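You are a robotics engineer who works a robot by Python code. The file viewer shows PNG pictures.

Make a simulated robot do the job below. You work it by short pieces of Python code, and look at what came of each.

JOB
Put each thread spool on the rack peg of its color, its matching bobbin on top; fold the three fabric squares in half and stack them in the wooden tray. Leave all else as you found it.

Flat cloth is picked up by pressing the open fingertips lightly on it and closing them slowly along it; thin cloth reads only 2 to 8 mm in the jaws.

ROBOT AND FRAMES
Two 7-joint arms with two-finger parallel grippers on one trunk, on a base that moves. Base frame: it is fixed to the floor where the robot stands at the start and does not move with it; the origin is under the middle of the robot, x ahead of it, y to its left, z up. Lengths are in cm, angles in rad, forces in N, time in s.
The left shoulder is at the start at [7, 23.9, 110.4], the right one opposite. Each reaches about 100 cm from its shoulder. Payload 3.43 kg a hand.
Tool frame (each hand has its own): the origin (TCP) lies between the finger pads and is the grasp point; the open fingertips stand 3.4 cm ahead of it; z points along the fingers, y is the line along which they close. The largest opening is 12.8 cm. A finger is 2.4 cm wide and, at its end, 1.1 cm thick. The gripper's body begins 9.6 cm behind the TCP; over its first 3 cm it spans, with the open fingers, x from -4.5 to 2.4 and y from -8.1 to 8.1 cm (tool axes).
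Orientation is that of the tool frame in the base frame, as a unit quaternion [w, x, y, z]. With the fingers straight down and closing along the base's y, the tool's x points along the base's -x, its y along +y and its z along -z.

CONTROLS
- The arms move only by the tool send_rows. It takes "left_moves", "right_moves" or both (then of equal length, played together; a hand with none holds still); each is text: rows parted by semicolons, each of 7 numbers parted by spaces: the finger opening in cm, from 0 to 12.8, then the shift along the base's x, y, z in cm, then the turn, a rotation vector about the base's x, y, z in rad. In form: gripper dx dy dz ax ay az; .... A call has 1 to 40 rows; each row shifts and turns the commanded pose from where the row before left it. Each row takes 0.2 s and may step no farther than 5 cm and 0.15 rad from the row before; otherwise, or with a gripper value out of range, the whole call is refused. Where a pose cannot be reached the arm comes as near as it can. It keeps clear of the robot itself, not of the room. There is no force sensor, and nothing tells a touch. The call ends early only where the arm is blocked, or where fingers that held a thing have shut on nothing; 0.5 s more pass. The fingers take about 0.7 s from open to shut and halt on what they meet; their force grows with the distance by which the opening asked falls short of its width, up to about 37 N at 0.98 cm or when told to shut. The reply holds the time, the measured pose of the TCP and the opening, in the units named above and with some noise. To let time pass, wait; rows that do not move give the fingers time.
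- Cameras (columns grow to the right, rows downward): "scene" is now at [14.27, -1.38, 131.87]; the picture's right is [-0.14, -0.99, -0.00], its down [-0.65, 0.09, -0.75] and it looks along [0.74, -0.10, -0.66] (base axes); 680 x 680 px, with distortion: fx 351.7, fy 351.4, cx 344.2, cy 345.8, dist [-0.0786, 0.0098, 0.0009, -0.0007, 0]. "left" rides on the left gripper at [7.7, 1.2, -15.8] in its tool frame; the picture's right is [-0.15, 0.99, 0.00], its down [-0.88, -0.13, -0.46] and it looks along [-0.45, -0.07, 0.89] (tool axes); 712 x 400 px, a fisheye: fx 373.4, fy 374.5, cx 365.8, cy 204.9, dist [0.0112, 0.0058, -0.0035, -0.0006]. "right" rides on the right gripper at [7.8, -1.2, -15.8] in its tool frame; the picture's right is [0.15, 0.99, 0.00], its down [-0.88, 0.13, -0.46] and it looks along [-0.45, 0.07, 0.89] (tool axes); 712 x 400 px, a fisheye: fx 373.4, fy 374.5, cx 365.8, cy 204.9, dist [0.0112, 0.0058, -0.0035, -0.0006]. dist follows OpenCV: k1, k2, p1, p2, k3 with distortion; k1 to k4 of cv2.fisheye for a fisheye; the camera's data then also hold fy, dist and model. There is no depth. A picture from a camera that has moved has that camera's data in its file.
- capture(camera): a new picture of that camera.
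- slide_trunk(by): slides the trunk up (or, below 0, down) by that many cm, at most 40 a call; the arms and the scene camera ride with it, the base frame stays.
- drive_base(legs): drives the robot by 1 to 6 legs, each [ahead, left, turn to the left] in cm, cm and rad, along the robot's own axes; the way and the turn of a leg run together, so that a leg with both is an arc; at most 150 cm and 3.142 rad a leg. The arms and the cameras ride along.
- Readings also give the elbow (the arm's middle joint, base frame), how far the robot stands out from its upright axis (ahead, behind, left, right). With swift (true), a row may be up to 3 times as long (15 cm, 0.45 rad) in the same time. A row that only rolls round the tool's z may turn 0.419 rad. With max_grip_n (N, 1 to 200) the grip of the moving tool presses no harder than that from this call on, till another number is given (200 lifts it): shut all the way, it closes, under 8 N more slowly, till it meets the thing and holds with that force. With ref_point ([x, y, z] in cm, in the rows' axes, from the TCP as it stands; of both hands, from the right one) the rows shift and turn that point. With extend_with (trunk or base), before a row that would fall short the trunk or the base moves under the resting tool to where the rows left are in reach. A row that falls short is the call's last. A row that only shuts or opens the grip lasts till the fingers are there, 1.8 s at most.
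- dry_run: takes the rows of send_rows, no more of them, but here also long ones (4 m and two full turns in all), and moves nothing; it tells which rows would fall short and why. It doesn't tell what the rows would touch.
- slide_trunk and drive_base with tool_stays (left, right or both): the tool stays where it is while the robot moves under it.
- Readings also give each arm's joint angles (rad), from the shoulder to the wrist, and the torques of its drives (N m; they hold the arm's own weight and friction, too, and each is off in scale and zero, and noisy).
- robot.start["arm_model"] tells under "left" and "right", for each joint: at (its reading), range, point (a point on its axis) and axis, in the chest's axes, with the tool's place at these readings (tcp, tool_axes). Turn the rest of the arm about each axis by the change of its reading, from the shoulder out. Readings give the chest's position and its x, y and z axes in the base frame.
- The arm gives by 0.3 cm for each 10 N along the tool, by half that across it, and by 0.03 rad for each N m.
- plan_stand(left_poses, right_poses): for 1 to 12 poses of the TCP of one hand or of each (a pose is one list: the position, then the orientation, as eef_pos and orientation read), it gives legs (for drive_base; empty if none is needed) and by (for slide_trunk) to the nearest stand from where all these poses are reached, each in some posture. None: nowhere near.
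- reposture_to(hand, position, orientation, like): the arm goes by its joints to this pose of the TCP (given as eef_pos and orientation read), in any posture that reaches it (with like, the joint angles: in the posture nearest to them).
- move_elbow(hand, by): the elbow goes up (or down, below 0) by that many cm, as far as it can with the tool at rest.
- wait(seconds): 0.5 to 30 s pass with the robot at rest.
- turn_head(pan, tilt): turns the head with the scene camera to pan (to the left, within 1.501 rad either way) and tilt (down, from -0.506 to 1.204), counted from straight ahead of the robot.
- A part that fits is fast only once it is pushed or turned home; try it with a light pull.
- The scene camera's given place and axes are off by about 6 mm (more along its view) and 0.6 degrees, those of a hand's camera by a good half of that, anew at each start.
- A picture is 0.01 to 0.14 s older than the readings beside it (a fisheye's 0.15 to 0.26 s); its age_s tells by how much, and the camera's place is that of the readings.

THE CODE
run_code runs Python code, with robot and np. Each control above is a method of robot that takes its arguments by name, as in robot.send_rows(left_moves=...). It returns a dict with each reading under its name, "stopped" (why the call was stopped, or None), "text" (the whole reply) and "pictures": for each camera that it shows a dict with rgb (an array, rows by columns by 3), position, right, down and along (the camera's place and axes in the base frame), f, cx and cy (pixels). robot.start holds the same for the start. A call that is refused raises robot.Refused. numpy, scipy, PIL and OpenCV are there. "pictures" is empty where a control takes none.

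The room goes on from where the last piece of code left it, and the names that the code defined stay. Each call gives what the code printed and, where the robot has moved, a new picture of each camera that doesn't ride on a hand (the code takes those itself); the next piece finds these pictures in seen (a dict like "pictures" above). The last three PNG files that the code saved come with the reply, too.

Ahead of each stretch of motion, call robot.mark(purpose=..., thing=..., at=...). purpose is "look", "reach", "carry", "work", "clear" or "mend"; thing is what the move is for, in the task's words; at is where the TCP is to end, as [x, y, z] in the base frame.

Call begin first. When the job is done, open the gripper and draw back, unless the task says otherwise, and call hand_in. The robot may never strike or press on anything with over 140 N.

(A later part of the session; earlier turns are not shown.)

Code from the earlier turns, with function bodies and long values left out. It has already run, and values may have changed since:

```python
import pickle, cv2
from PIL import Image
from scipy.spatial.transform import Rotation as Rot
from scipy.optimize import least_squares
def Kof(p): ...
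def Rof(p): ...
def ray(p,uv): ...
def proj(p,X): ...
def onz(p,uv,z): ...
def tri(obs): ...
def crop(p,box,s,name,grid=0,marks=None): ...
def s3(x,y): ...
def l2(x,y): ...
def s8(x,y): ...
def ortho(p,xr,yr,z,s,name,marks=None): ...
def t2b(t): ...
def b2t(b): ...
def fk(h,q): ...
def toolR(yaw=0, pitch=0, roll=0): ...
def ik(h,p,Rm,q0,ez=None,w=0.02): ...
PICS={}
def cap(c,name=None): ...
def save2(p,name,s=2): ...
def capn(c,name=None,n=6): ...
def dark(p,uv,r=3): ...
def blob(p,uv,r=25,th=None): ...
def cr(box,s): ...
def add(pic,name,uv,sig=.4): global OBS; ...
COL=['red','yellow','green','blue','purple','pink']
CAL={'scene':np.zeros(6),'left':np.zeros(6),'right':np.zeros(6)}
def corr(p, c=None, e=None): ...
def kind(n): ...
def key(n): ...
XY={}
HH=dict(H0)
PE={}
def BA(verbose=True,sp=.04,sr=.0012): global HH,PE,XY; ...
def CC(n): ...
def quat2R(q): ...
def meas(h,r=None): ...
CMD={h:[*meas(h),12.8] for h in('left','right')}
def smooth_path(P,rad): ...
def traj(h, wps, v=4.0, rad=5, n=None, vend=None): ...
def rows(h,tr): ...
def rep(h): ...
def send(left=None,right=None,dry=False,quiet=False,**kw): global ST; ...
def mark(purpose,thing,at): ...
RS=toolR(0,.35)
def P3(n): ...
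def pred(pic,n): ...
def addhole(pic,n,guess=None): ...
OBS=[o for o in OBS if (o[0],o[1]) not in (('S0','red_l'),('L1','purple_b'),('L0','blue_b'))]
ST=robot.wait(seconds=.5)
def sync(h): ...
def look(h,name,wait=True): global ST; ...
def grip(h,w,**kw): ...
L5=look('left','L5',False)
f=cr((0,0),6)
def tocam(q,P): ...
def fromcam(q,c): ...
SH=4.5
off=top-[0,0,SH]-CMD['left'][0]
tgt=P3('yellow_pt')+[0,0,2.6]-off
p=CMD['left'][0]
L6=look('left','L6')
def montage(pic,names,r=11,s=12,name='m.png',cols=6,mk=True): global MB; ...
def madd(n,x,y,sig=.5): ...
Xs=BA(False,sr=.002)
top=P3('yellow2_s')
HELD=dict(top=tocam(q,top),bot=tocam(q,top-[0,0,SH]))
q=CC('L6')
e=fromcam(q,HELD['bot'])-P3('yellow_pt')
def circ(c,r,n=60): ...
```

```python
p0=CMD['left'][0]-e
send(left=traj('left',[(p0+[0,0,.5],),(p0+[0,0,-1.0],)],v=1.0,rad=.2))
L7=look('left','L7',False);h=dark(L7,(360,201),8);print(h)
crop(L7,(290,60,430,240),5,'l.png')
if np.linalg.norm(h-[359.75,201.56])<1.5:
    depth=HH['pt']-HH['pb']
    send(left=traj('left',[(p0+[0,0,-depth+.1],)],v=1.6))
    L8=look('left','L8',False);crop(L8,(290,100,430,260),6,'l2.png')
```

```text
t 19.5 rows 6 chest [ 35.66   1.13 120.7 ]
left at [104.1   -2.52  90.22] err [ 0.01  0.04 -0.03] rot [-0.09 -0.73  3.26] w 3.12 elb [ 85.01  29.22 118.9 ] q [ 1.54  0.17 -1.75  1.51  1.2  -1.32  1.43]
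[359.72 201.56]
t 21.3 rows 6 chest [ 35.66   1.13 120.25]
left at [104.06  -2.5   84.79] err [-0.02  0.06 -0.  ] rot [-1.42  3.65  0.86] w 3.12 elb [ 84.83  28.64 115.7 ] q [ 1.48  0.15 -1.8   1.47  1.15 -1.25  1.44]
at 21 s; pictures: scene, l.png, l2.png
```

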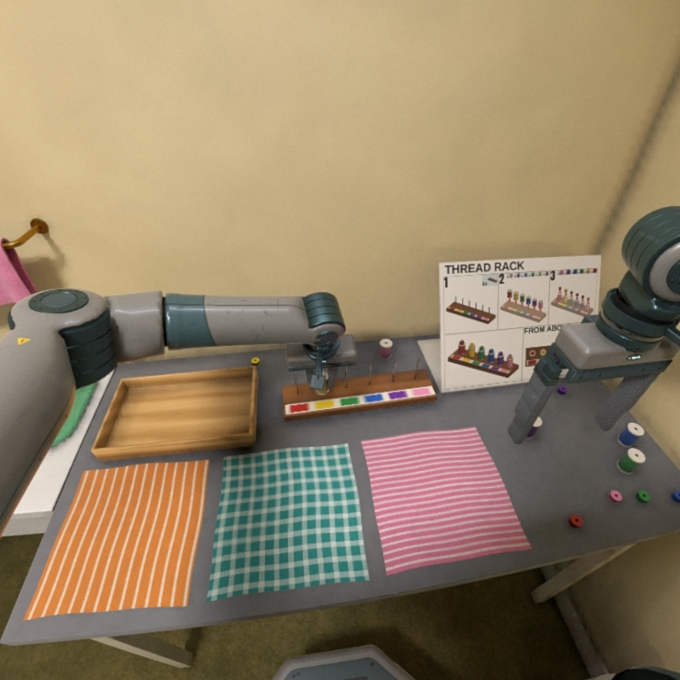

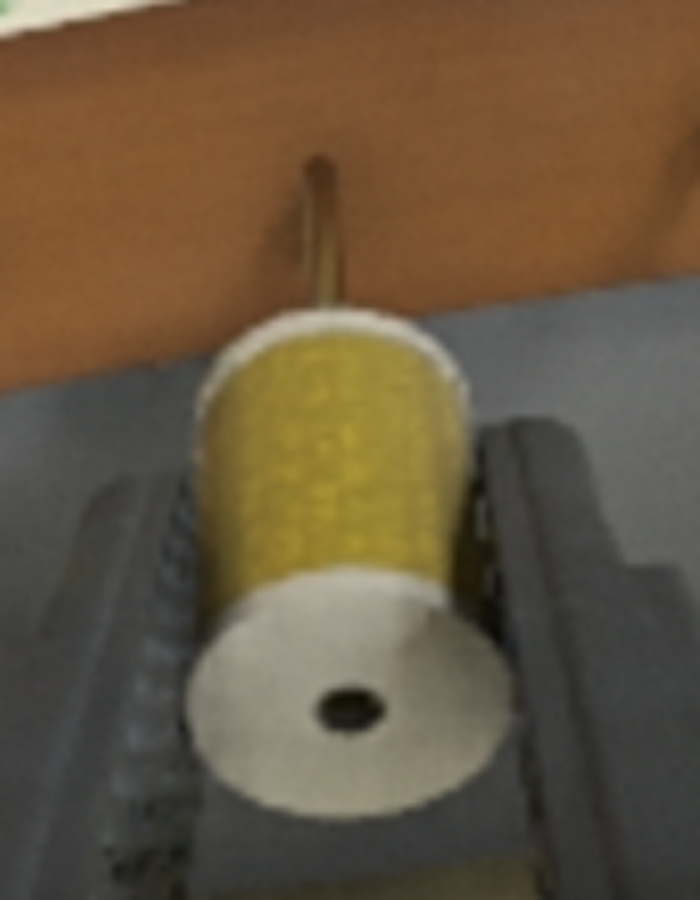

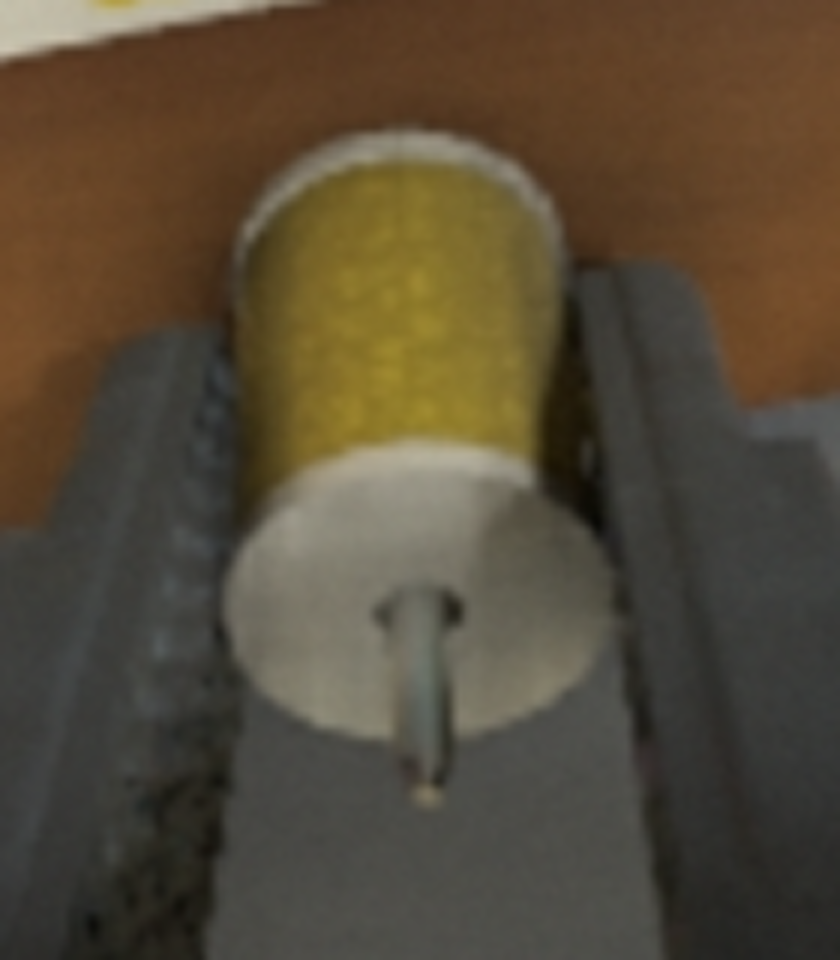

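```python
print('tip',pred('L8','yellow_pt'),cr((290,100),6)(426,794))
GREF={'left':dict(HELD)}
p=CMD['left'][0]
mark('clear','yellow thread spool',(107,24,98))
grip('left',4.3,quiet=True)
send(left=traj('left',[(p+[-1,0,9.5],),((107,24,98),toolR(0,.3),4.3)],v=4,rad=4))
ps=XY['purple_s']
mark('reach','purple thread spool',(ps[0]-.3,ps[1],82.4))
send(right=traj('right',[((ps[0]-2.5,ps[1]+1,90.5),RS,5.5)]))
R2=look('right','R2');save2(R2,'r.png')
```

```text
tip [361.22 232.7 ] [360.58 231.92]
t 24.6 rows 11 chest [ 35.63   1.27 120.3 ]
left at [106.94  24.08  98.01] err [-0.06  0.08  0.01] rot [-0.35 -5.89 -1.38] w 4.32 elb [ 77.4   49.74 123.2 ] q [ 1.67  0.68 -1.7   1.65  1.38 -1.32  1.  ]
t 27.6 rows 8 chest [ 35.62   1.23 120.3 ]
right at [ 85.61 -44.9   90.62] err [-0.17  0.13  0.12] rot [-1.37 -0.65 -1.02] w 5.52 elb [ 50.04 -64.72 116.8 ] q [ 1.01  1.44 -1.18  2.18 -1.98  1.22 -2.35]
at 28 s; pictures: scene, r.png
```

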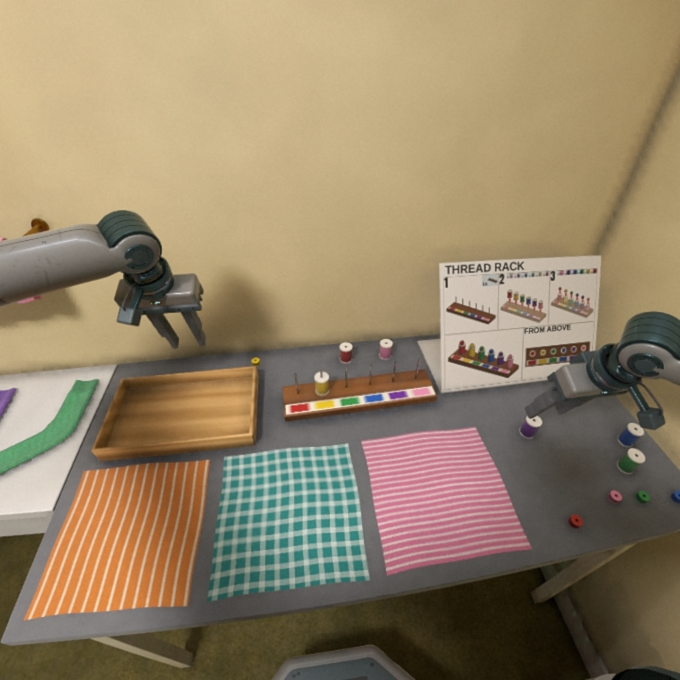

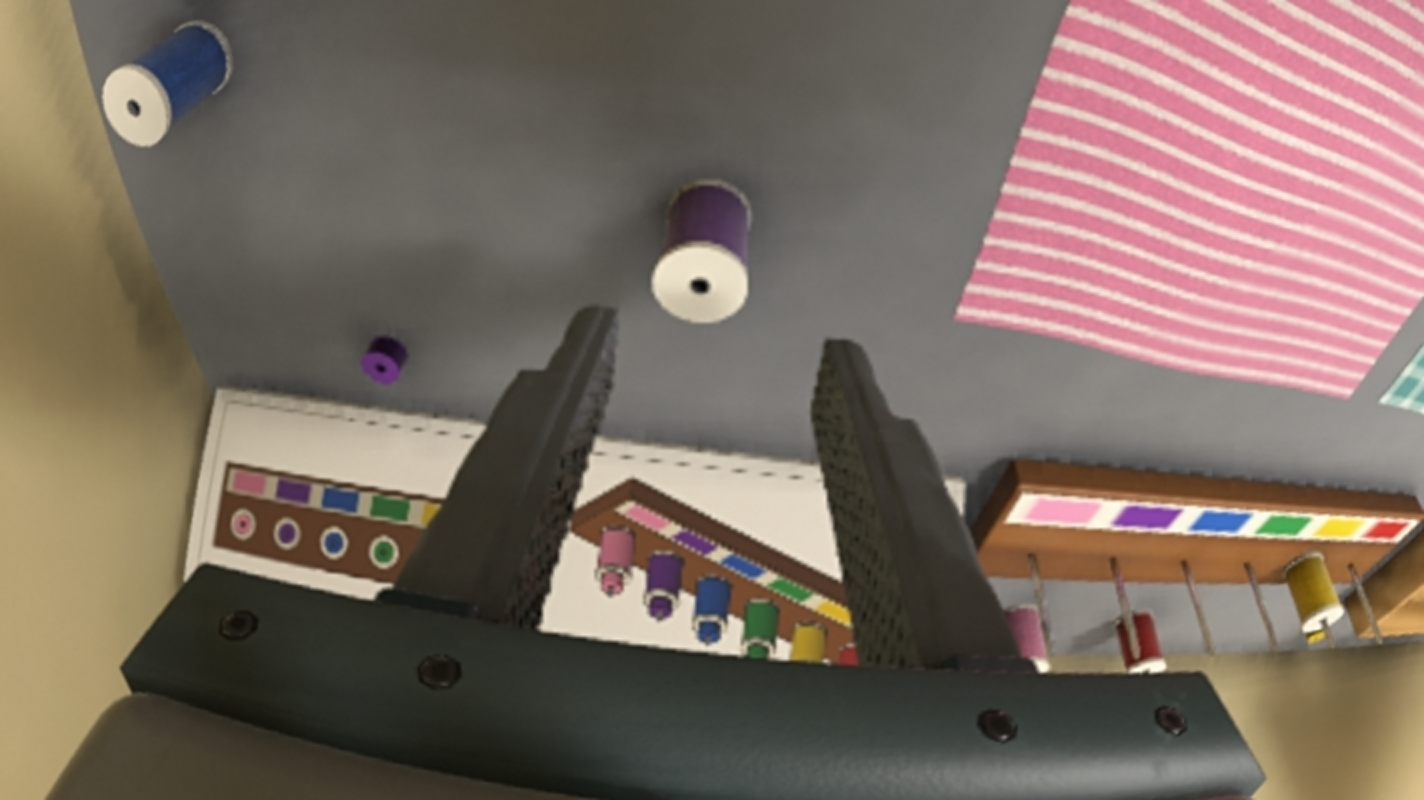

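```python
sync('right')
for n in('purple_s','blue_s','purple_b'): addhole('R2',n)
for c in COL: add('R2',c+'_l',blob(R2,pred('R2',c+'_l'),35),.6)
add('R2','pinkFR',l2(954,320),1);add('R2','pinkFL',l2(1352,398),1);add('R2','tealFR',l2(1379,402),1)
Xs=BA(sr=.002)
def fingermid(pic,a,b,tcp,Rt):
    q=CC(pic);out=[]
    for uv in(a,b):
        d=ray(q,uv)[0]@Rt;o=(q['position']-tcp)@Rt;out.append(o+d*(3.4-o[2])/d[2])
    return np.array(out),np.mean(out,0)
print(fingermid('L3',l2(610,316),l2(816,285),np.array([112.79,.84,89.14]),RS))
print(fingermid('R2',l2(615,308),l2(826,339),R2['tcp'],RS))
print(XY['purple_s'],XY['blue_s'],XY['purple_b'])
montage('R2',[c+'_pt' for c in COL]+[c+'_pb' for c in COL],s=11)
```

```text
R2 purple_s [349.6  142.63] d [ 0.95 -0.04]
R2 blue_s [66.67 53.43] d [-1.32 -1.19]
R2 purple_b [189.9  183.66] d [-0.06  0.16]
L0 9 rms 0.22 [ 0.09 -0.04 -0.16] [-0.46 -0.3   1.33] []
L1 29 rms 0.49 [-0.    0.02  0.01] [0.59 0.13 0.65] []
L2 20 rms 0.30 [ 0.01 -0.01 -0.02] [-0.36  0.47  0.6 ] []
L3 13 rms 0.38 [-0.01  0.    0.02] [-0.26 -0.07  0.39] []
L4 8 rms 0.16 [ 0.01 -0.01 -0.  ] [-0.44 -0.64 -0.03] []
L5 4 rms 0.19 [-0.01 -0.01  0.  ] [ 2.9  -0.2  -2.47] []
L6 17 rms 0.24 [-0.    0.01  0.  ] [-0.57 -1.14  0.95] []
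R1 21 rms 0.50 [-0.02  0.01  0.02] [ 0.64  0.25 -0.62] []
R2 12 rms 0.38 [ 0.02 -0.   -0.02] [-0.76 -0.04  0.13] []
S0 24 rms 0.58 [-0.    0.01  0.07] [ 0.87 -0.15 -1.18] []
S1 43 rms 0.44 [ 0. -0. -0.] [-0.64  0.37  0.51] []
scene [ 0.1  -0.1   1.04] [ 4.38 -2.02  7.79] +- [0.2  0.21 0.22] [2.76 2.58 2.38]
left [-0.08  0.07 -0.24] [ 7.44 -8.38 -0.53] +- [0.15 0.14 0.17] [1.83 1.74 1.88]
right [ 0.19 -0.56  0.15] [-0.9   0.42 -0.9 ] +- [0.16 0.18 0.18] [2.8  2.06 2.13]
{'b': (np.float64(78.91), np.float64(0.18)), 'c': (np.float64(77.94), np.float64(0.19)), 'l': (np.float64(79.93), np.float64(0.17)), 'pb': (np.float64(80.0), np.float64(0.17)), 'pt': (np.float64(86.56), np.float64(0.16)), 's': (np.float64(82.28), np.float64(0.17)), 'tr': (np.float64(81.62), np.float64(0.45))}
(array([[ 1.37, -3.25,  3.4 ],
       [ 1.43,  2.5 ,  3.4 ]]), array([ 1.4 , -0.37,  3.4 ]))
(array([[ 1.39, -3.24,  3.4 ],
       [ 1.32,  2.5 ,  3.4 ]]), array([ 1.35, -0.37,  3.4 ]))
[ 88.03 -45.95] [ 82.34 -67.16] [ 97.75 -60.83]
at 28 s; pictures: m.png
```

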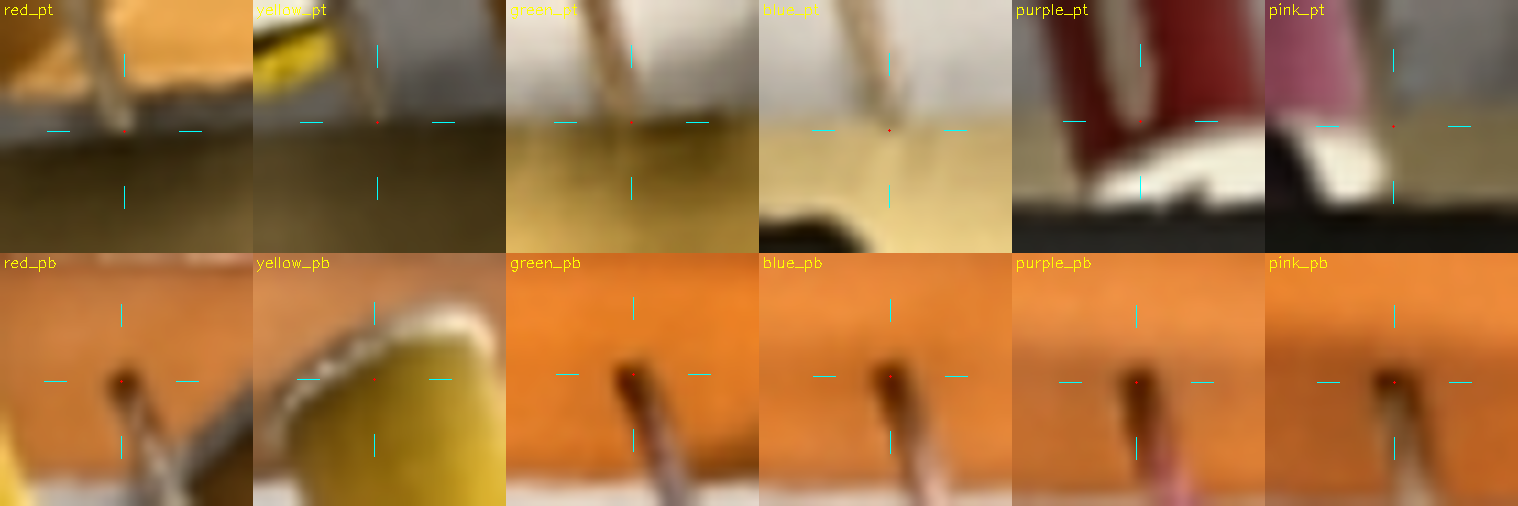

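```python
for n,a in {'red_pb':(123,383),'green_pb':(629,374),'blue_pb':(888,376),'purple_pb':(1138,382),'pink_pb':(1391,381)}.items(): madd(n,*a,.6)
MOUNT={}
for h in('left','right'):
    p=cap(h);Rt=quat2R(ST[h+'_orientation']);MOUNT[h]=((p['position']-ST[h+'_eef_pos'])@Rt,Rof(p)@Rt);print(h,np.round(MOUNT[h][0]*100),np.round(MOUNT[h][1]*1000))
def tiles(lst,r=22,s=8,name='m.png',cols=4):
    T=[];global TL;TL=[]
    for i,(pic,(x,y)) in enumerate(lst):
        t=PICS[pic]['rgb'][y-r:y+r+1,x-r:x+r+1].astype(np.float32);lo,hi=np.percentile(t,.5),np.percentile(t,99.8)
        t=cv2.resize(np.clip((t-lo)/(hi-lo+1)*230+10,0,255).astype(np.uint8),None,fx=s,fy=s,interpolation=cv2.INTER_CUBIC);cv2.putText(t,pic,(3,14),0,.5,(255,255,0),1);T.append(t)
        TL.append(lambda X,Y,i=i,x=x,y=y:np.array([(X-(i%cols)*(2*r+1)*s+.5)/s-.5+x-r,(Y-(i//cols)*(2*r+1)*s+.5)/s-.5+y-r]))
    while len(T)%cols: T.append(np.zeros_like(T[0]))
    Image.fromarray(np.vstack([np.hstack(T[i:i+cols]) for i in range(0,len(T),cols)])).save(name)
tiles([('L1',(242,182)),('L1',(480,148)),('L8',(320,165)),('L8',(396,155)),('R1',(234,160)),('R1',(478,192)),('R2',(298,165)),('R2',(418,182))])
```

```text
left [  789.   105. -1572.] [[-148.  989.    1.]
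 [-881. -131. -454.]
 [-449.  -67.  891.]]
right [  784.  -117. -1581.] [[ 146.  989.    2.]
 [-881.  131. -454.]
 [-450.   65.  891.]]
at 28 s; pictures: m.png
```

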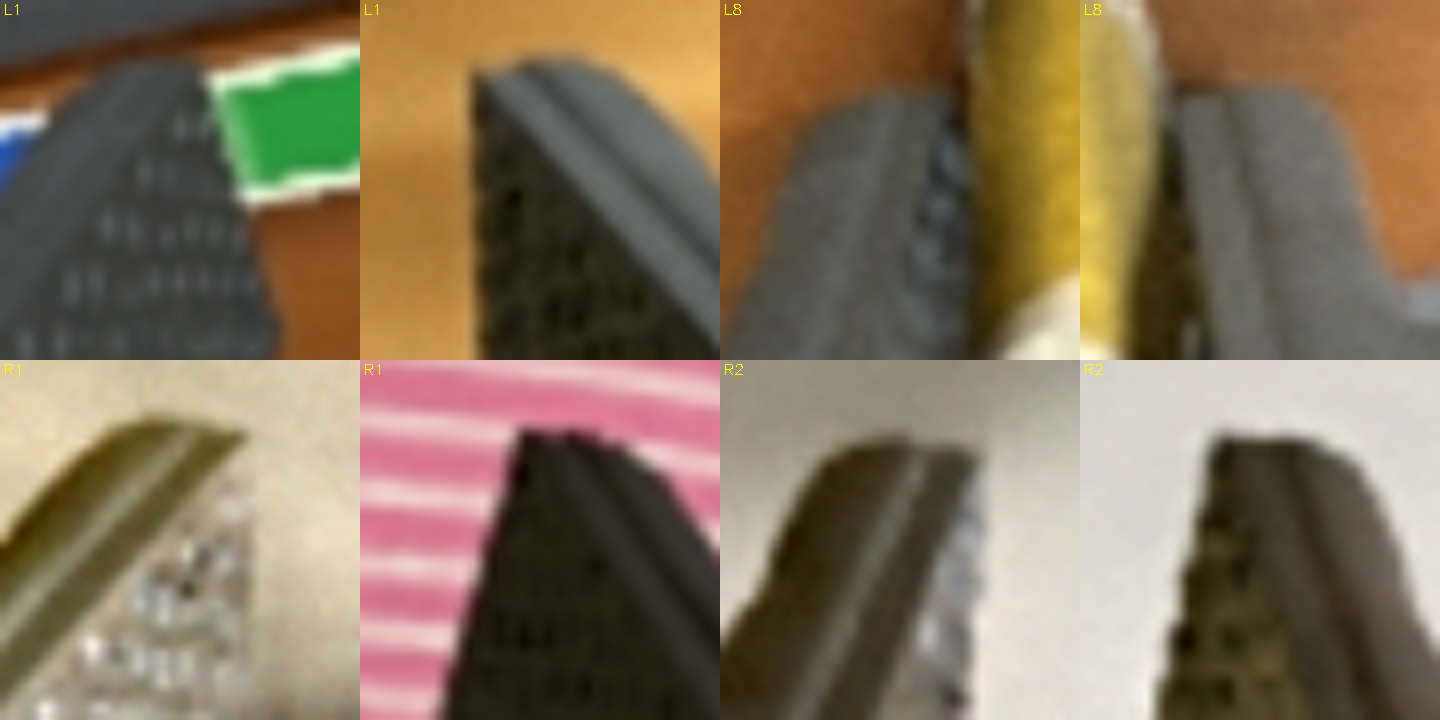

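```python
FO=[('left',-6.4,TL[0](203,66)),('left',6.4,TL[1](471,69)),('left',-1.56,TL[2](950,96)),('left',1.56,TL[3](1172,98)),
    ('right',-6.4,TL[4](251,434)),('right',6.4,TL[5](518,429)),('right',-2.76,TL[6](980,451)),('right',2.76,TL[7](1213,433))]
for n in('L4','L5','L6','L7','L8','R2'):
    p=PICS[n];print(n,np.round((b2t(p['position'])-p['tcp'])@RS*100),np.round(b2t(Rof(p))@RS*1000).ravel())
def nomcam(h):
    s=1 if h=='left' else -1
    al=np.array([-.4495,-.0668*s,.8908]);ri=np.array([-.147*s,.9891,0]);al/=np.linalg.norm(al);ri-=al*(ri@al);ri/=np.linalg.norm(ri)
    q=dict(PICS['L1' if s>0 else 'R1']);q['position']=np.array([7.72 if s>0 else 7.8,1.18*s,-15.8]);q['right'],q['down'],q['along']=ri,np.cross(al,ri),al;return q
NOM={h:nomcam(h) for h in('left','right')}
def toolcam(h,c=None):
    c=CAL[h] if c is None else c;p=NOM[h];Rm=Rof(p);q=dict(p);q['position']=p['position']+c[:3]@Rm
    q['right'],q['down'],q['along']=Rot.from_rotvec(c[3:]).as_matrix()@Rm;return q
FP=np.array([1.12,3.38,0.])
def BA(verbose=True,sp=.04,sr=.002):
    global XY,HH,PE,FP
    pics=sorted({o[0] for o in OBS});keys=sorted({key(o[1]) for o in OBS});hs=sorted({kind(o[1]) for o in OBS})
    for o in OBS:
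        if key(o[1]) not in XY: XY[key(o[1])]=onz(corr(PICS[o[0]]),o[2],HH[kind(o[1])])[:2]
    cams=list(CAL)
    x0=np.concatenate([CAL[c] for c in cams]+[PE.get(p,np.zeros(6)) for p in pics]+[XY[k] for k in keys]+[[HH[h] for h in hs],FP])
    by={p:[o for o in OBS if o[0]==p] for p in pics}
    def un(x):
        i=18;C=dict(zip(cams,x[:18].reshape(3,6)));E=dict(zip(pics,x[i:i+6*len(pics)].reshape(-1,6)));i+=6*len(pics)
        X=dict(zip(keys,x[i:i+2*len(keys)].reshape(-1,2)));i+=2*len(keys)
        return C,E,X,dict(zip(hs,x[i:-3]))
    cache={}
    def res(x,det=False):
        C,E,X,H=un(x);r=[];D={}
        for p in pics:
            P=np.array([[*X[key(o[1])],H[kind(o[1])]] for o in by[p]]);c=C[PICS[p]['cam']]
            ky=(P.tobytes(),c.tobytes(),E[p].tobytes())
            if (p,ky) not in cache: cache[(p,ky)]=proj(corr(PICS[p],c,E[p]),P)-np.array([o[2] for o in by[p]])
            d=cache[(p,ky)];D[p]=d
            r.append((d/np.array([o[3] for o in by[p]])[:,None]).ravel())
            k=5 if p in('S0','L0') else 1
            r.append(E[p]/np.array([sp*k]*3+[sr*(1.5 if k>1 else 1)]*3))
        for c in cams:
            k=1 if c=='scene' else .55
            r.append(C[c]/np.array([.35*k,.35*k,.6*k]+[.0075*k]*3))
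        fp=x[-3:];r.append((fp-[1.12,3.38,0])/[.08,.06,.06]);D['f']=[]
        for h in('left','right'):
            o=[f for f in FO if f[0]==h];d=proj(toolcam(h,C[h]),[[fp[0],f[1]+np.sign(f[1])*fp[2],fp[1]] for f in o])-np.array([f[2] for f in o]);r.append(d.ravel()/.9);D['f'].append(d.ravel())
        if det: return D
        return np.concatenate(r)
    s=least_squares(res,x0,loss='soft_l1',f_scale=2,x_scale='jac',max_nfev=15,ftol=1e-5)
    C,E,X,H=un(s.x);CAL.update(C);PE.update(E);XY.update(X);HH.update({k:float(v) for k,v in H.items()});FP=s.x[-3:]
    cov=np.linalg.pinv(s.jac.T@s.jac);Cs,Es,Xs,Hs=un(np.sqrt(np.diag(cov)))
    D=res(s.x,True)
    for p in pics:
        e=np.linalg.norm(D[p],axis=1);bad=[(o[1],round(float(x),1)) for o,x in zip(by[p],e) if x>3*o[3]]
        if verbose or bad: print(p,len(e),'rms %.2f'%np.sqrt((e**2).mean()),E[p][:3],E[p][3:]*1000,bad)
    if verbose:
        for c in cams: print(c,C[c][:3],C[c][3:]*1000,'+-',Cs[c][:3],Cs[c][3:]*1000)
        print(FP,D['f'])
    print(' '.join('%s %.2f(%.2f)'%(h,H[h],Hs[h]) for h in hs))
    return Xs
import time;t0=time.time();Xs=BA();print(time.time()-t0)
for k in ['purple_s']+[c+'_p' for c in COL]: print(k,XY[k],Xs[k])
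print('left held top in tool',fromcam(toolcam('left'),GREF['left']['top']))
```

```text
L4 [  789.   106. -1572.] [-145.  989.    3. -882. -128. -453. -448.  -68.  891.]
L5 [  791.   111. -1571.] [-143.  990.    5. -882. -126. -455. -450.  -70.  890.]
L6 [  792.   105. -1570.] [-145.  989.    2. -881. -128. -455. -450.  -68.  890.]
L7 [  795.   104. -1570.] [-145.  989.    0. -881. -129. -456. -451.  -66.  890.]
L8 [  788.   106. -1573.] [-145.  989.    2. -882. -128. -453. -448.  -67.  891.]
R2 [  785.  -117. -1580.] [ 145.  989.    2. -881.  130. -455. -451.   65.  890.]
L0 9 rms 0.24 [ 0.13 -0.06 -0.16] [-0.61 -0.49  1.54] []
L1 29 rms 0.49 [0.   0.01 0.01] [ 0.17 -0.12  0.85] []
L2 20 rms 0.29 [ 0.01 -0.01 -0.02] [-0.43  0.51  0.63] []
L3 13 rms 0.37 [-0.01  0.01  0.02] [-0.3  -0.05  0.41] []
L4 8 rms 0.15 [ 0.01 -0.    0.01] [-0.54 -0.72  0.04] []
L5 4 rms 0.19 [-0.01 -0.01  0.01] [ 2.83 -0.39 -2.36] []
L6 17 rms 0.23 [ 0.    0.01 -0.  ] [-0.59 -1.18  1.03] []
R1 21 rms 0.50 [-0.03  0.    0.03] [ 0.16  0.35 -0.58] []
R2 17 rms 0.35 [ 0.01 -0.   -0.04] [-0.8   0.87  0.24] []
S0 24 rms 0.59 [0.02 0.02 0.07] [ 0.68 -0.19 -0.9 ] []
S1 43 rms 0.45 [ 0. -0. -0.] [-0.71  0.4   0.66] []
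scene [-0.1  -0.15  1.2 ] [ 4.36 -1.26  7.85] +- [0.16 0.19 0.16] [2.62 2.4  2.02]
left [ 0.17  0.09 -0.17] [ 7.73 -8.93 -0.42] +- [0.04 0.08 0.12] [1.76 1.57 1.42]
right [ 0.47 -0.36  0.31] [-1.24  0.14 -0.67] +- [0.05 0.09 0.13] [2.51 1.91 1.76]
[1.15 3.38 0.06] [array([-0.19, -0.88,  0.03,  0.6 ,  0.24, -0.82,  0.05,  0.6 ]), array([ 0.06, -0.26, -0.2 ,  0.26,  0.2 ,  0.48,  0.1 ,  0.05])]
b 78.92(0.13) c 77.96(0.13) l 79.94(0.11) pb 80.01(0.11) pt 86.56(0.11) s 82.29(0.11) tr 81.65(0.44)
0.8569557666778564
purple_s [ 88.2  -45.64] [0.11 0.05]
red_p [104.16   2.95] [0.1  0.04]
yellow_p [104.37  -2.62] [0.1  0.04]
green_p [104.58  -8.21] [0.1  0.04]
blue_p [104.8  -13.81] [0.1  0.04]
purple_p [104.99 -19.38] [0.1  0.05]
pink_p [105.21 -24.99] [0.11 0.06]
left held top in tool [-0.41  0.01  0.16]
at 28 s; pictures: none, as the robot has not moved
```

```python
NOM['left']['position']=np.array([7.90,1.06,-15.71]);NOM['right']['position']=np.array([7.845,-1.17,-15.805])
Xs=BA()
for k in ['purple_s']+[c+'_p' for c in COL]: print(k,XY[k],Xs[k])
print('left held top in tool',fromcam(toolcam('left'),GREF['left']['top']))
ps=XY['purple_s']
send(right=traj('right',[((ps[0]-.6,ps[1],86.5),RS,5.2),((ps[0]-.3,ps[1],HH['s']+.1),RS,5.0)],v=2.5,rad=2))
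R3=look('right','R3')
for n in('purple_s','purple_b'): addhole('R3',n)
save2(R3,'r.png')
```

```text
L0 9 rms 0.23 [ 0.06 -0.06 -0.15] [-0.69  0.02  1.73] []
L1 29 rms 0.51 [-0.01  0.02  0.02] [-0.05  0.03  0.59] []
L2 20 rms 0.30 [ 0.   -0.01 -0.02] [-0.58  0.71  0.49] []
L3 13 rms 0.37 [-0.01  0.    0.02] [-0.43  0.12  0.32] []
L4 8 rms 0.17 [ 0.01 -0.01 -0.01] [-0.62 -0.4  -0.1 ] []
L5 4 rms 0.19 [-0.01 -0.02 -0.  ] [ 2.72 -0.02 -2.55] []
L6 17 rms 0.23 [-0. -0. -0.] [-0.79 -0.88  0.85] []
R1 21 rms 0.50 [-0.03  0.01  0.04] [ 0.87 -0.08 -0.45] []
R2 17 rms 0.37 [ 0.03  0.01 -0.03] [-0.55 -0.13  0.46] []
S0 24 rms 0.58 [0.01 0.01 0.05] [ 0.67  0.09 -0.73] []
S1 43 rms 0.44 [ 0.  0. -0.] [-0.67  0.23  0.59] []
scene [-0.16 -0.17  1.15] [ 3.7  -1.    7.55] +- [0.16 0.19 0.16] [2.62 2.4  2.02]
left [ 0.3   0.2  -0.15] [ 7.72 -8.77 -0.74] +- [0.04 0.08 0.12] [1.77 1.58 1.43]
right [ 0.47 -0.4   0.32] [ 0.5   0.35 -0.73] +- [0.05 0.09 0.13] [2.5  1.93 1.76]
[1.21 3.38 0.06] [array([-0.13, -0.57,  0.37,  0.81,  0.48, -0.55,  0.22,  0.86]), array([-0.03, -0.39, -0.34,  0.08,  0.14,  0.34, -0.09, -0.13])]
b 78.95(0.13) c 77.94(0.13) l 79.96(0.11) pb 80.04(0.11) pt 86.60(0.11) s 82.32(0.12) tr 81.62(0.43)
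purple_s [ 88.23 -45.61] [0.12 0.05]
red_p [104.27   3.05] [0.11 0.04]
yellow_p [104.47  -2.53] [0.1  0.04]
green_p [104.68  -8.13] [0.1  0.04]
blue_p [104.9  -13.74] [0.11 0.04]
purple_p [105.09 -19.31] [0.11 0.05]
pink_p [105.3  -24.93] [0.11 0.06]
left held top in tool [-0.35 -0.    0.22]
t 29.8 rows 6 chest [ 35.64   1.23 120.5 ]
right at [ 87.92 -45.61  82.37] err [-0.01  0.01 -0.05] rot [-0.86  1.64 -3.1 ] w 5.2 elb [ 52.4  -63.73 113.8 ] q [ 0.92  1.35 -1.27  2.03 -2.11  1.06 -2.35]
R3 purple_s [355.73 214.74] d [0.08 0.22]
R3 purple_b [159.3  226.55] d [  2.8  -12.05]
at 30 s; pictures: scene, r.png
```

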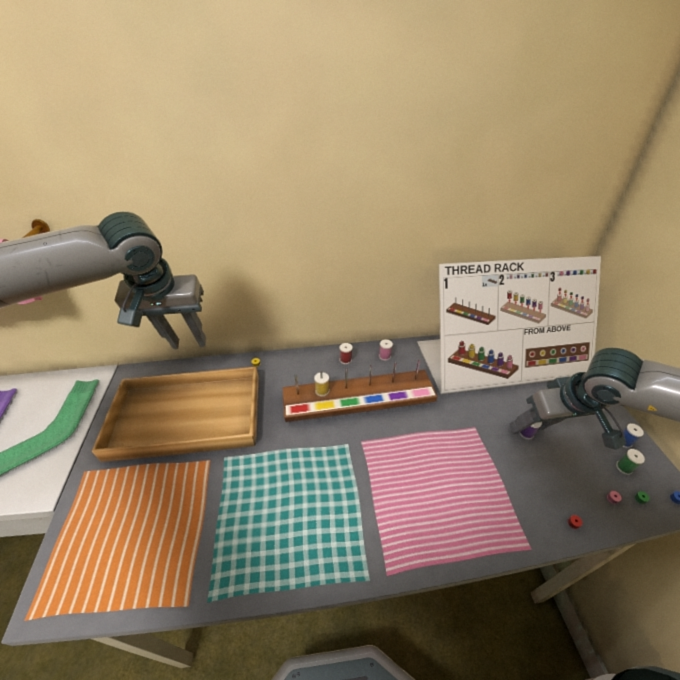

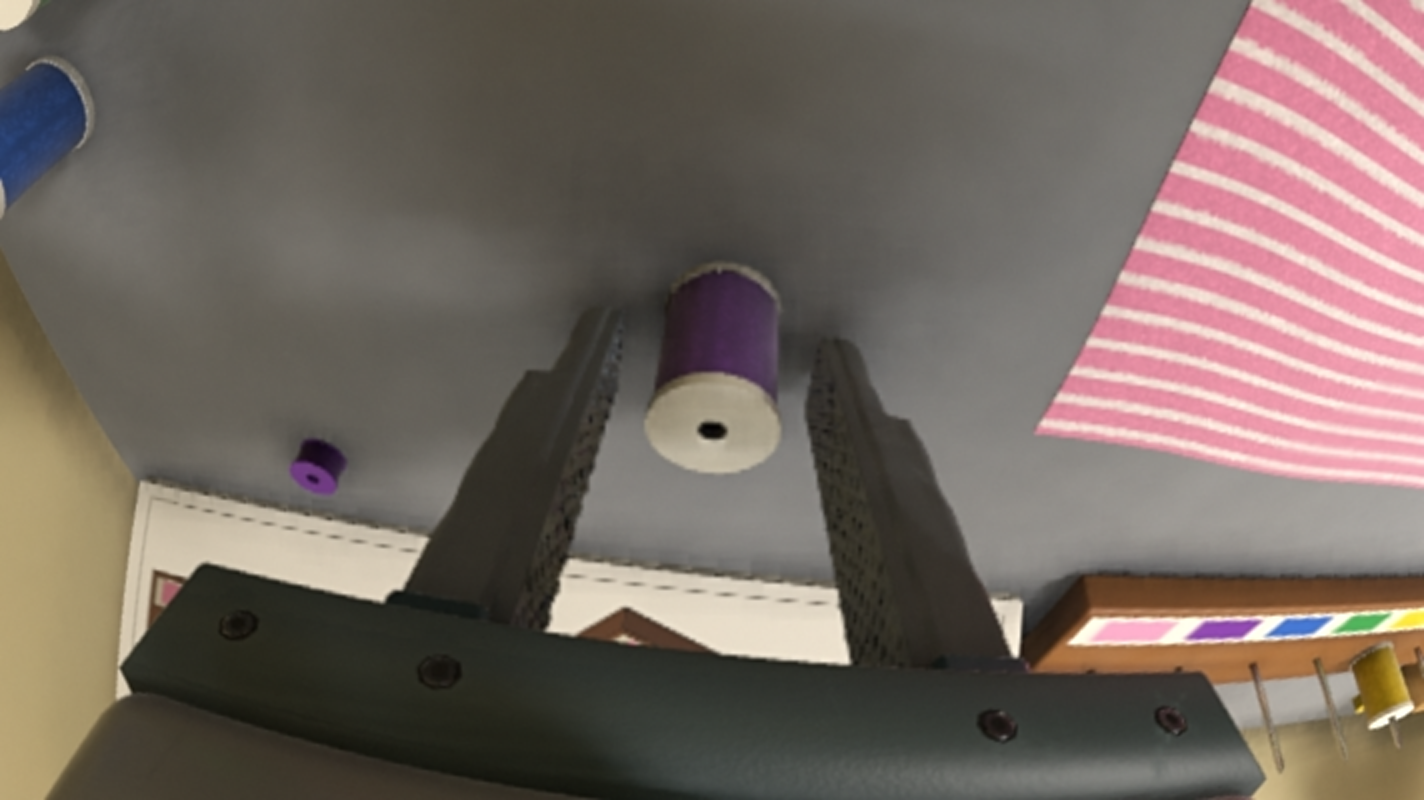

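```python
addhole('R3','purple_b',l2(312,479))
def addlabels(pic,cols=COL):
    q=CC(pic);H,W=q['rgb'].shape[:2]
    d=np.array([*(XY['red_p']-XY['pink_p']),0]);d/=np.linalg.norm(d);e=np.array([d[1],-d[0],0])
    for c in cols:
        C=P3(c+'_l');uv=proj(q,[C+a*2.2*d+b*1.1*e for a in(-1,1) for b in(-1,1)])
        if uv.min()<2 or uv[:,0].max()>W-3 or uv[:,1].max()>H-3: continue
        # centroid taken on the rack plane
        s=20;a,b=np.meshgrid(np.arange(-2.7,2.7,1/s),np.arange(-1.1,1.1,1/s));P=C+a[...,None]*d+b[...,None]*e
        m=proj(q,P.reshape(-1,3)).astype(np.float32).reshape(a.shape+(2,));im=cv2.remap(q['rgb'],m[...,0],m[...,1],cv2.INTER_LINEAR).astype(float)
        c0=np.median(im[14:30,35:75].reshape(-1,3),0);wh=np.percentile(im.reshape(-1,3),97,axis=0)
        dd=np.linalg.norm(im-c0,axis=2);n,lab=cv2.connectedComponents(cv2.morphologyEx((dd<min(55,.45*np.linalg.norm(wh-c0))).astype(np.uint8),cv2.MORPH_OPEN,np.ones((3,3))))
        M=lab==lab[22,54];area=M.sum()/s/s
        if lab[22,54]==0 or not 5<area<9: print('label',c,'skipped, area',area);continue
        w=proj(q,P[M].mean(0))[0];er=w-pred(pic,c+'_l')
        if np.linalg.norm(er)<4: add(pic,c+'_l',w,.6)
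        else: print('label',c,'off',er)
addlabels('R3',['pink','purple','blue','green'])
grip('right',0,max_grip_n=14)
def heldfit(h,pic,name,height,guess=None):
    global HELD
    if guess is None: guess=pred(pic,name.replace('2_','_'))
    r=.42*373/np.linalg.norm(P3(name.replace('2_','_'))-CC(pic)['position'])
    add(pic,name,dark(PICS[pic],dark(PICS[pic],guess,r*1.4),r),.3)
R4=look('right','R4',False);heldfit('right','R4','purple2_s',SH);addhole('R4','purple_b',l2(312,479));addlabels('R4',['pink','purple','blue','green'])
Xs=BA(False)
def setheld(pic,name,height):
    global HELD
    q=CC(pic);top=P3(name);HELD=dict(top=tocam(q,top),bot=tocam(q,top-[0,0,height]),uv=[o[2] for o in OBS if o[0]==pic and o[1]==name][0])
    print('held top in tool',fromcam(toolcam(q['cam']),HELD['top']),'uv',HELD['uv'])
setheld('R4','purple2_s',SH)
def heldoff(h,Rt,part='bot'): return Rt@fromcam(toolcam(h),HELD[part])
off=heldoff('right',RS);tgt=P3('purple_pt')+[0,0,2.8]-off;p=CMD['right'][0]
mark('carry','purple thread spool',P3('purple_pb')-off)
send(right=traj('right',[(p+[1,1,9],),(tgt+[-4,-5,.8],),(tgt,)],v=4,rad=6))
R5=look('right','R5');save2(R5,'r.png');addlabels('R5');Xs=BA(False)
montage('R5',[c+'_pt' for c in COL]+[c+'_pb' for c in COL],s=11)
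```

```text
R3 purple_b [156.   238.97] d [-0.5   0.37]
t 32.8 rows 1 chest [ 35.63   1.25 120.5 ]
right at [ 87.91 -45.59  82.43] err [-0.02  0.03  0.01] rot [-1.21  1.67 -1.13] w 3.04 elb [ 52.5  -63.75 113.7 ] q [ 0.92  1.35 -1.27  2.03 -2.11  1.07 -2.35]
R4 purple_b [156.32 237.91] d [-0.44  0.15]
b 78.97(0.12) c 77.96(0.13) l 79.98(0.11) pb 80.04(0.11) pt 86.61(0.10) s 82.32(0.11) tr 81.64(0.43)
held top in tool [-0.22  0.04  0.17] uv [356.11 213.62]
t 37.3 rows 12 chest [ 35.75   1.34 120.47]
right at [104.72 -19.39  93.94] err [-0.07 -0.02 -0.06] rot [ 0.95 -0.8  -2.64] w 3.04 elb [ 76.65 -46.44 111.  ] q [ 1.27  0.66 -1.24  1.76 -2.08  1.57 -2.12]
b 78.97(0.12) c 77.96(0.13) l 79.98(0.11) pb 80.05(0.11) pt 86.61(0.10) s 82.32(0.11) tr 81.64(0.43)
at 38 s; pictures: scene, r.png, m.png
```

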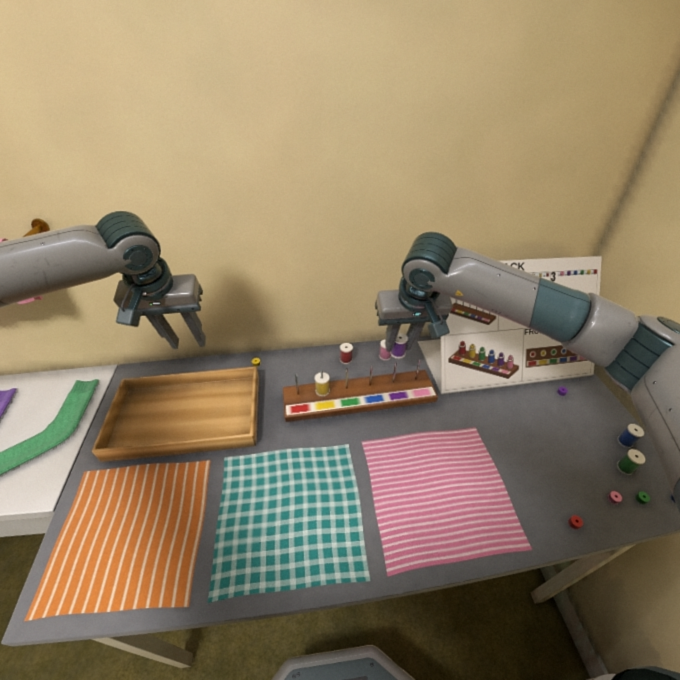

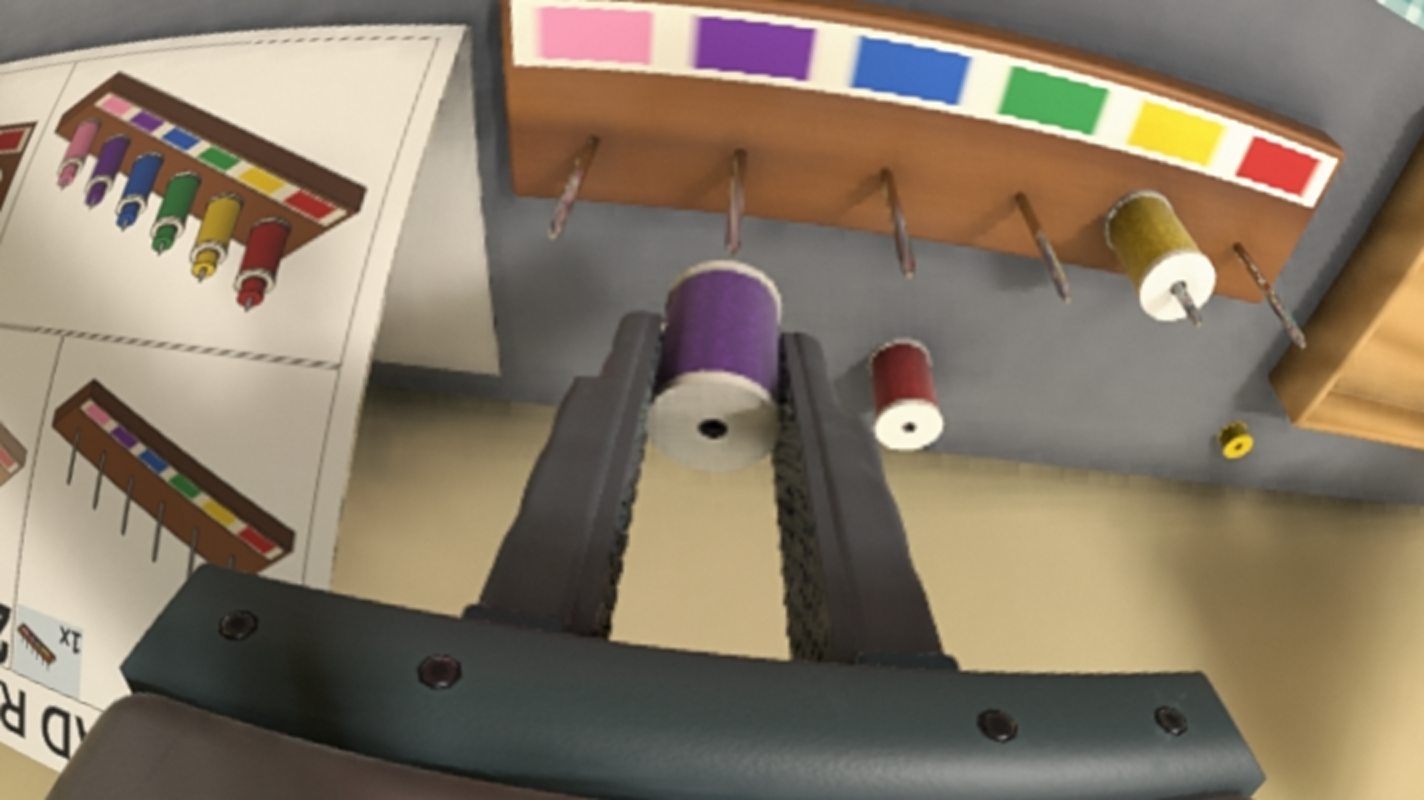

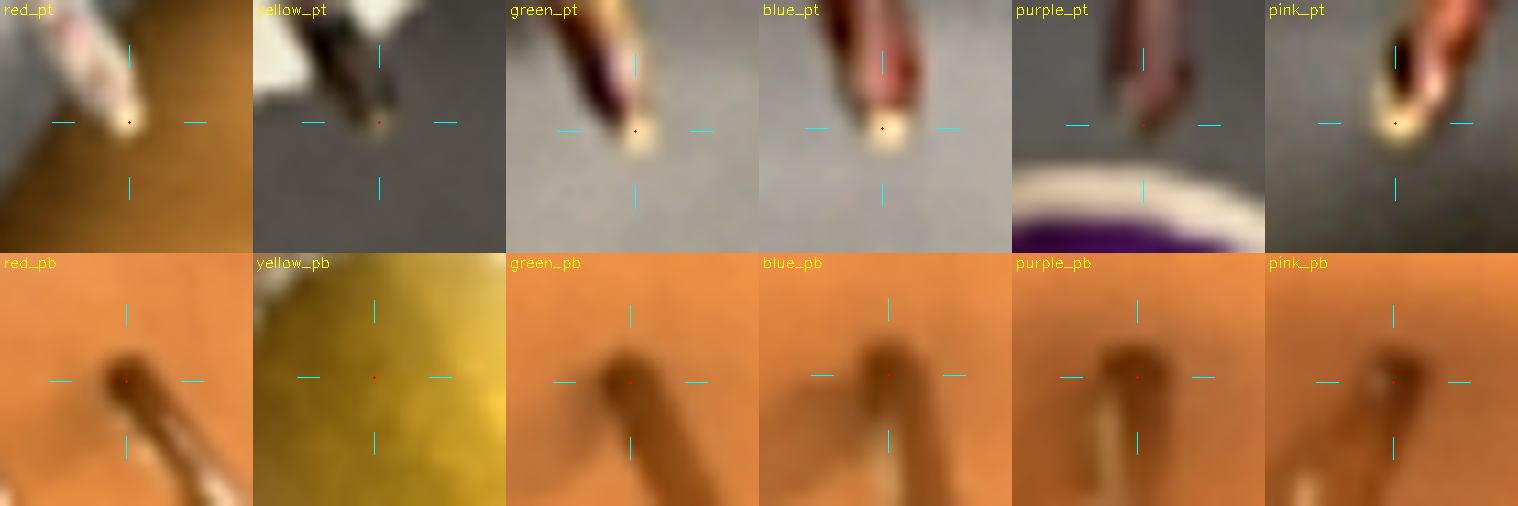

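```python
for n,a in {'red_pt':(128,121),'yellow_pt':(379,123),'green_pt':(640,137),'blue_pt':(888,130),'purple_pt':(1147,124),'pink_pt':(1397,125)}.items(): madd(n,*a,.4)
for n,a in {'red_pb':(127,379),'green_pb':(628,380),'blue_pb':(888,373),'purple_pb':(1134,374),'pink_pb':(1396,378)}.items(): madd(n,*a,.6)
for n in('red_s','yellow_b'): addhole('R5',n)
Xs=BA(False);setheld('R4','purple2_s',SH)
def aim(pic,c):
    q=CC(pic);e=fromcam(q,HELD['bot'])-P3(c+'_pt');r=.42*373/np.linalg.norm(HELD['top'])
    uv=dark(q,HELD['uv'],r);print('bot-peg',e,'top-peg',fromcam(q,HELD['top'])-P3(c+'_pt'),'slip px',uv-HELD['uv']);return e,np.linalg.norm(uv-HELD['uv'])
def insert_spool(h,e,name):
    p0=CMD[h][0]-e;r=.42*373/np.linalg.norm(HELD['top'])
    send(**{h:traj(h,[(p0+[0,0,.6],),(p0+[0,0,-1.0],)],v=1.1,rad=.3)},quiet=True)
    p=cap(h);d=dark(p,HELD['uv'],r)-HELD['uv'];print('slip',d)
    if np.linalg.norm(d)>1.5: save2(p,'l2.png');return False
    send(**{h:traj(h,[(p0+[0,0,HH['pb']-HH['pt']+.1],)],v=1.8)})
    p=look(h,name,False);crop(p,(280,100,440,280),5,'l2.png');return True
e,sl=aim('R5','purple')
if sl<1: insert_spool('right',e,'R6')
```

```text
R5 red_s [454.34 213.25] d [ 0.04 -0.48]
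R5 yellow_b [618.79 222.93] d [-0.42 -0.52]
b 78.96(0.12) c 77.96(0.13) l 80.00(0.10) pb 80.07(0.10) pt 86.64(0.10) s 82.33(0.10) tr 81.65(0.43)
held top in tool [-0.2   0.04  0.16] uv [356.11 213.62]
bot-peg [-0.02 -0.08  2.71] top-peg [-0.03 -0.1   7.21] slip px [0.16 0.21]
slip [0.19 0.18]
t 41.6 rows 6 chest [ 35.75   1.35 120.47]
right at [104.78 -19.29  84.73] err [-0.04 -0.   -0.09] rot [-5.14  1.93 -1.83] w 3.04 elb [ 75.51 -45.88 106.7 ] q [ 1.16  0.64 -1.31  1.7  -2.2   1.43 -2.12]
at 42 s; pictures: scene, l2.png
```

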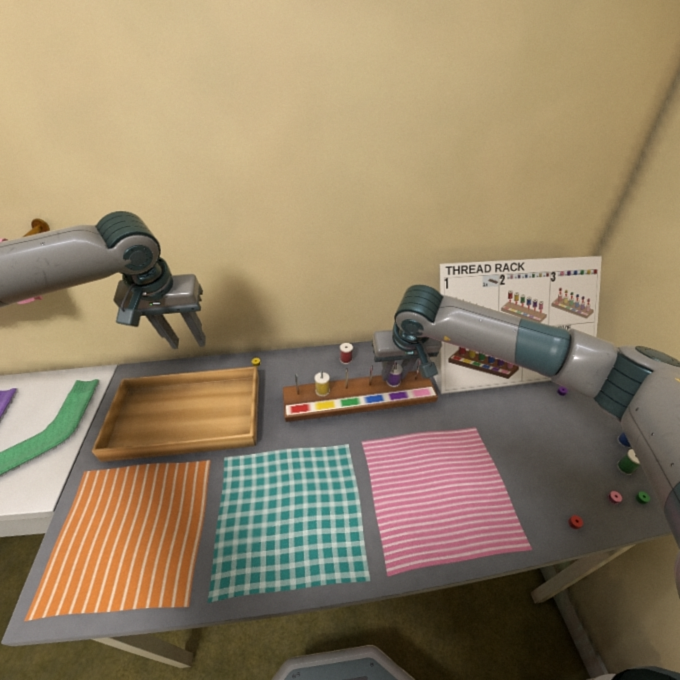

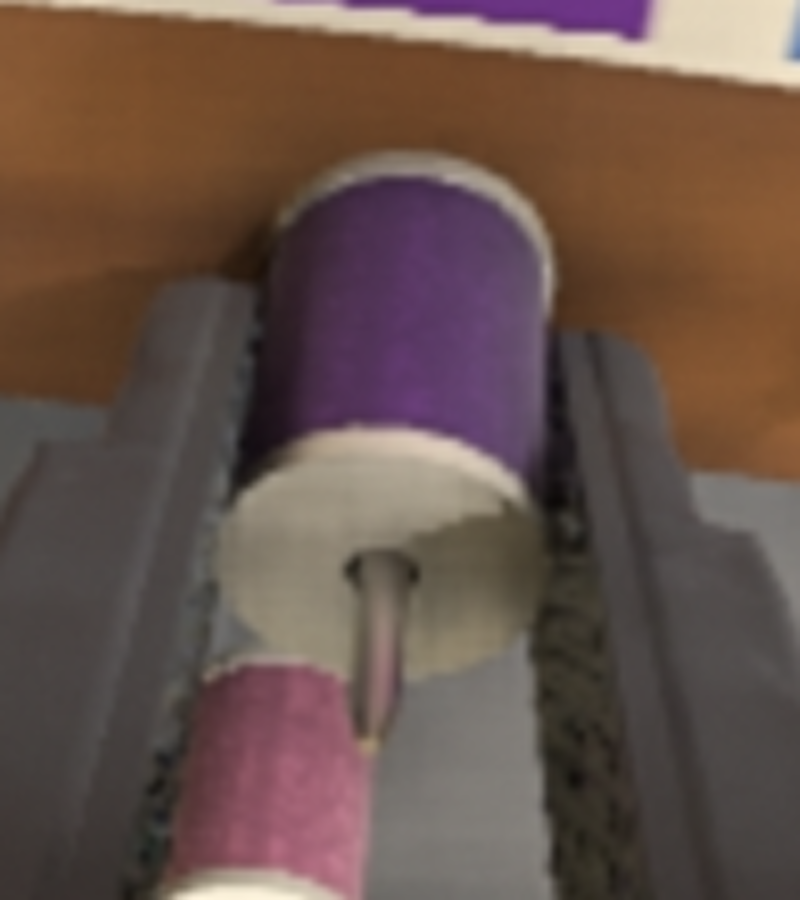

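```python
def tool_on_x(h,uv,x=1.2):
    q=toolcam(h);d=ray(q,uv)[0];return q['position']+d*(x-q['position'][0])/d[0]
print([tool_on_x('right',l2(*a)) for a in[(572,378),(602,376),(618,320),(540,465),(482,600)]])
GREF['right']=dict(HELD)
pk=XY['pink_s'];p=CMD['right'][0]
mark('clear','purple thread spool',p+[0,0,8])
grip('right',3.9,quiet=True)
mark('reach','pink thread spool',(pk[0]-.3,pk[1],82.4))
send(right=traj('right',[(p+[-.3,0,8.5],None,3.9),((pk[0]-4,pk[1],93),None,5),((pk[0]-1,pk[1],88),None,5)],v=3.5,rad=3))
R7=look('right','R7');addhole('R7','pink_s');addhole('R7','red_s');save2(R7,'r.png')
```

```text
[array([ 1.2 , -3.16, -1.06]), array([ 1.2 , -2.55, -0.77]), array([ 1.2 , -2.68,  2.67]), array([ 1.2 , -3.04, -4.59]), array([ 1.2 , -3.09, -8.09])]
t 44.3 rows 8 chest [ 35.79   1.37 120.47]
right at [115.2  -20.18  88.02] err [-0.06 -0.05  0.02] rot [-2.83  1.78 -3.44] w 5.12 elb [ 79.68 -40.49 109.8 ] q [ 1.27  0.5  -1.29  1.29 -2.1   1.36 -2.38]
R7 pink_s [362.8  152.76] d [1.24 0.5 ]
R7 red_s [523.46 177.81] d [0.35 0.2 ]
at 45 s; pictures: scene, r.png
```

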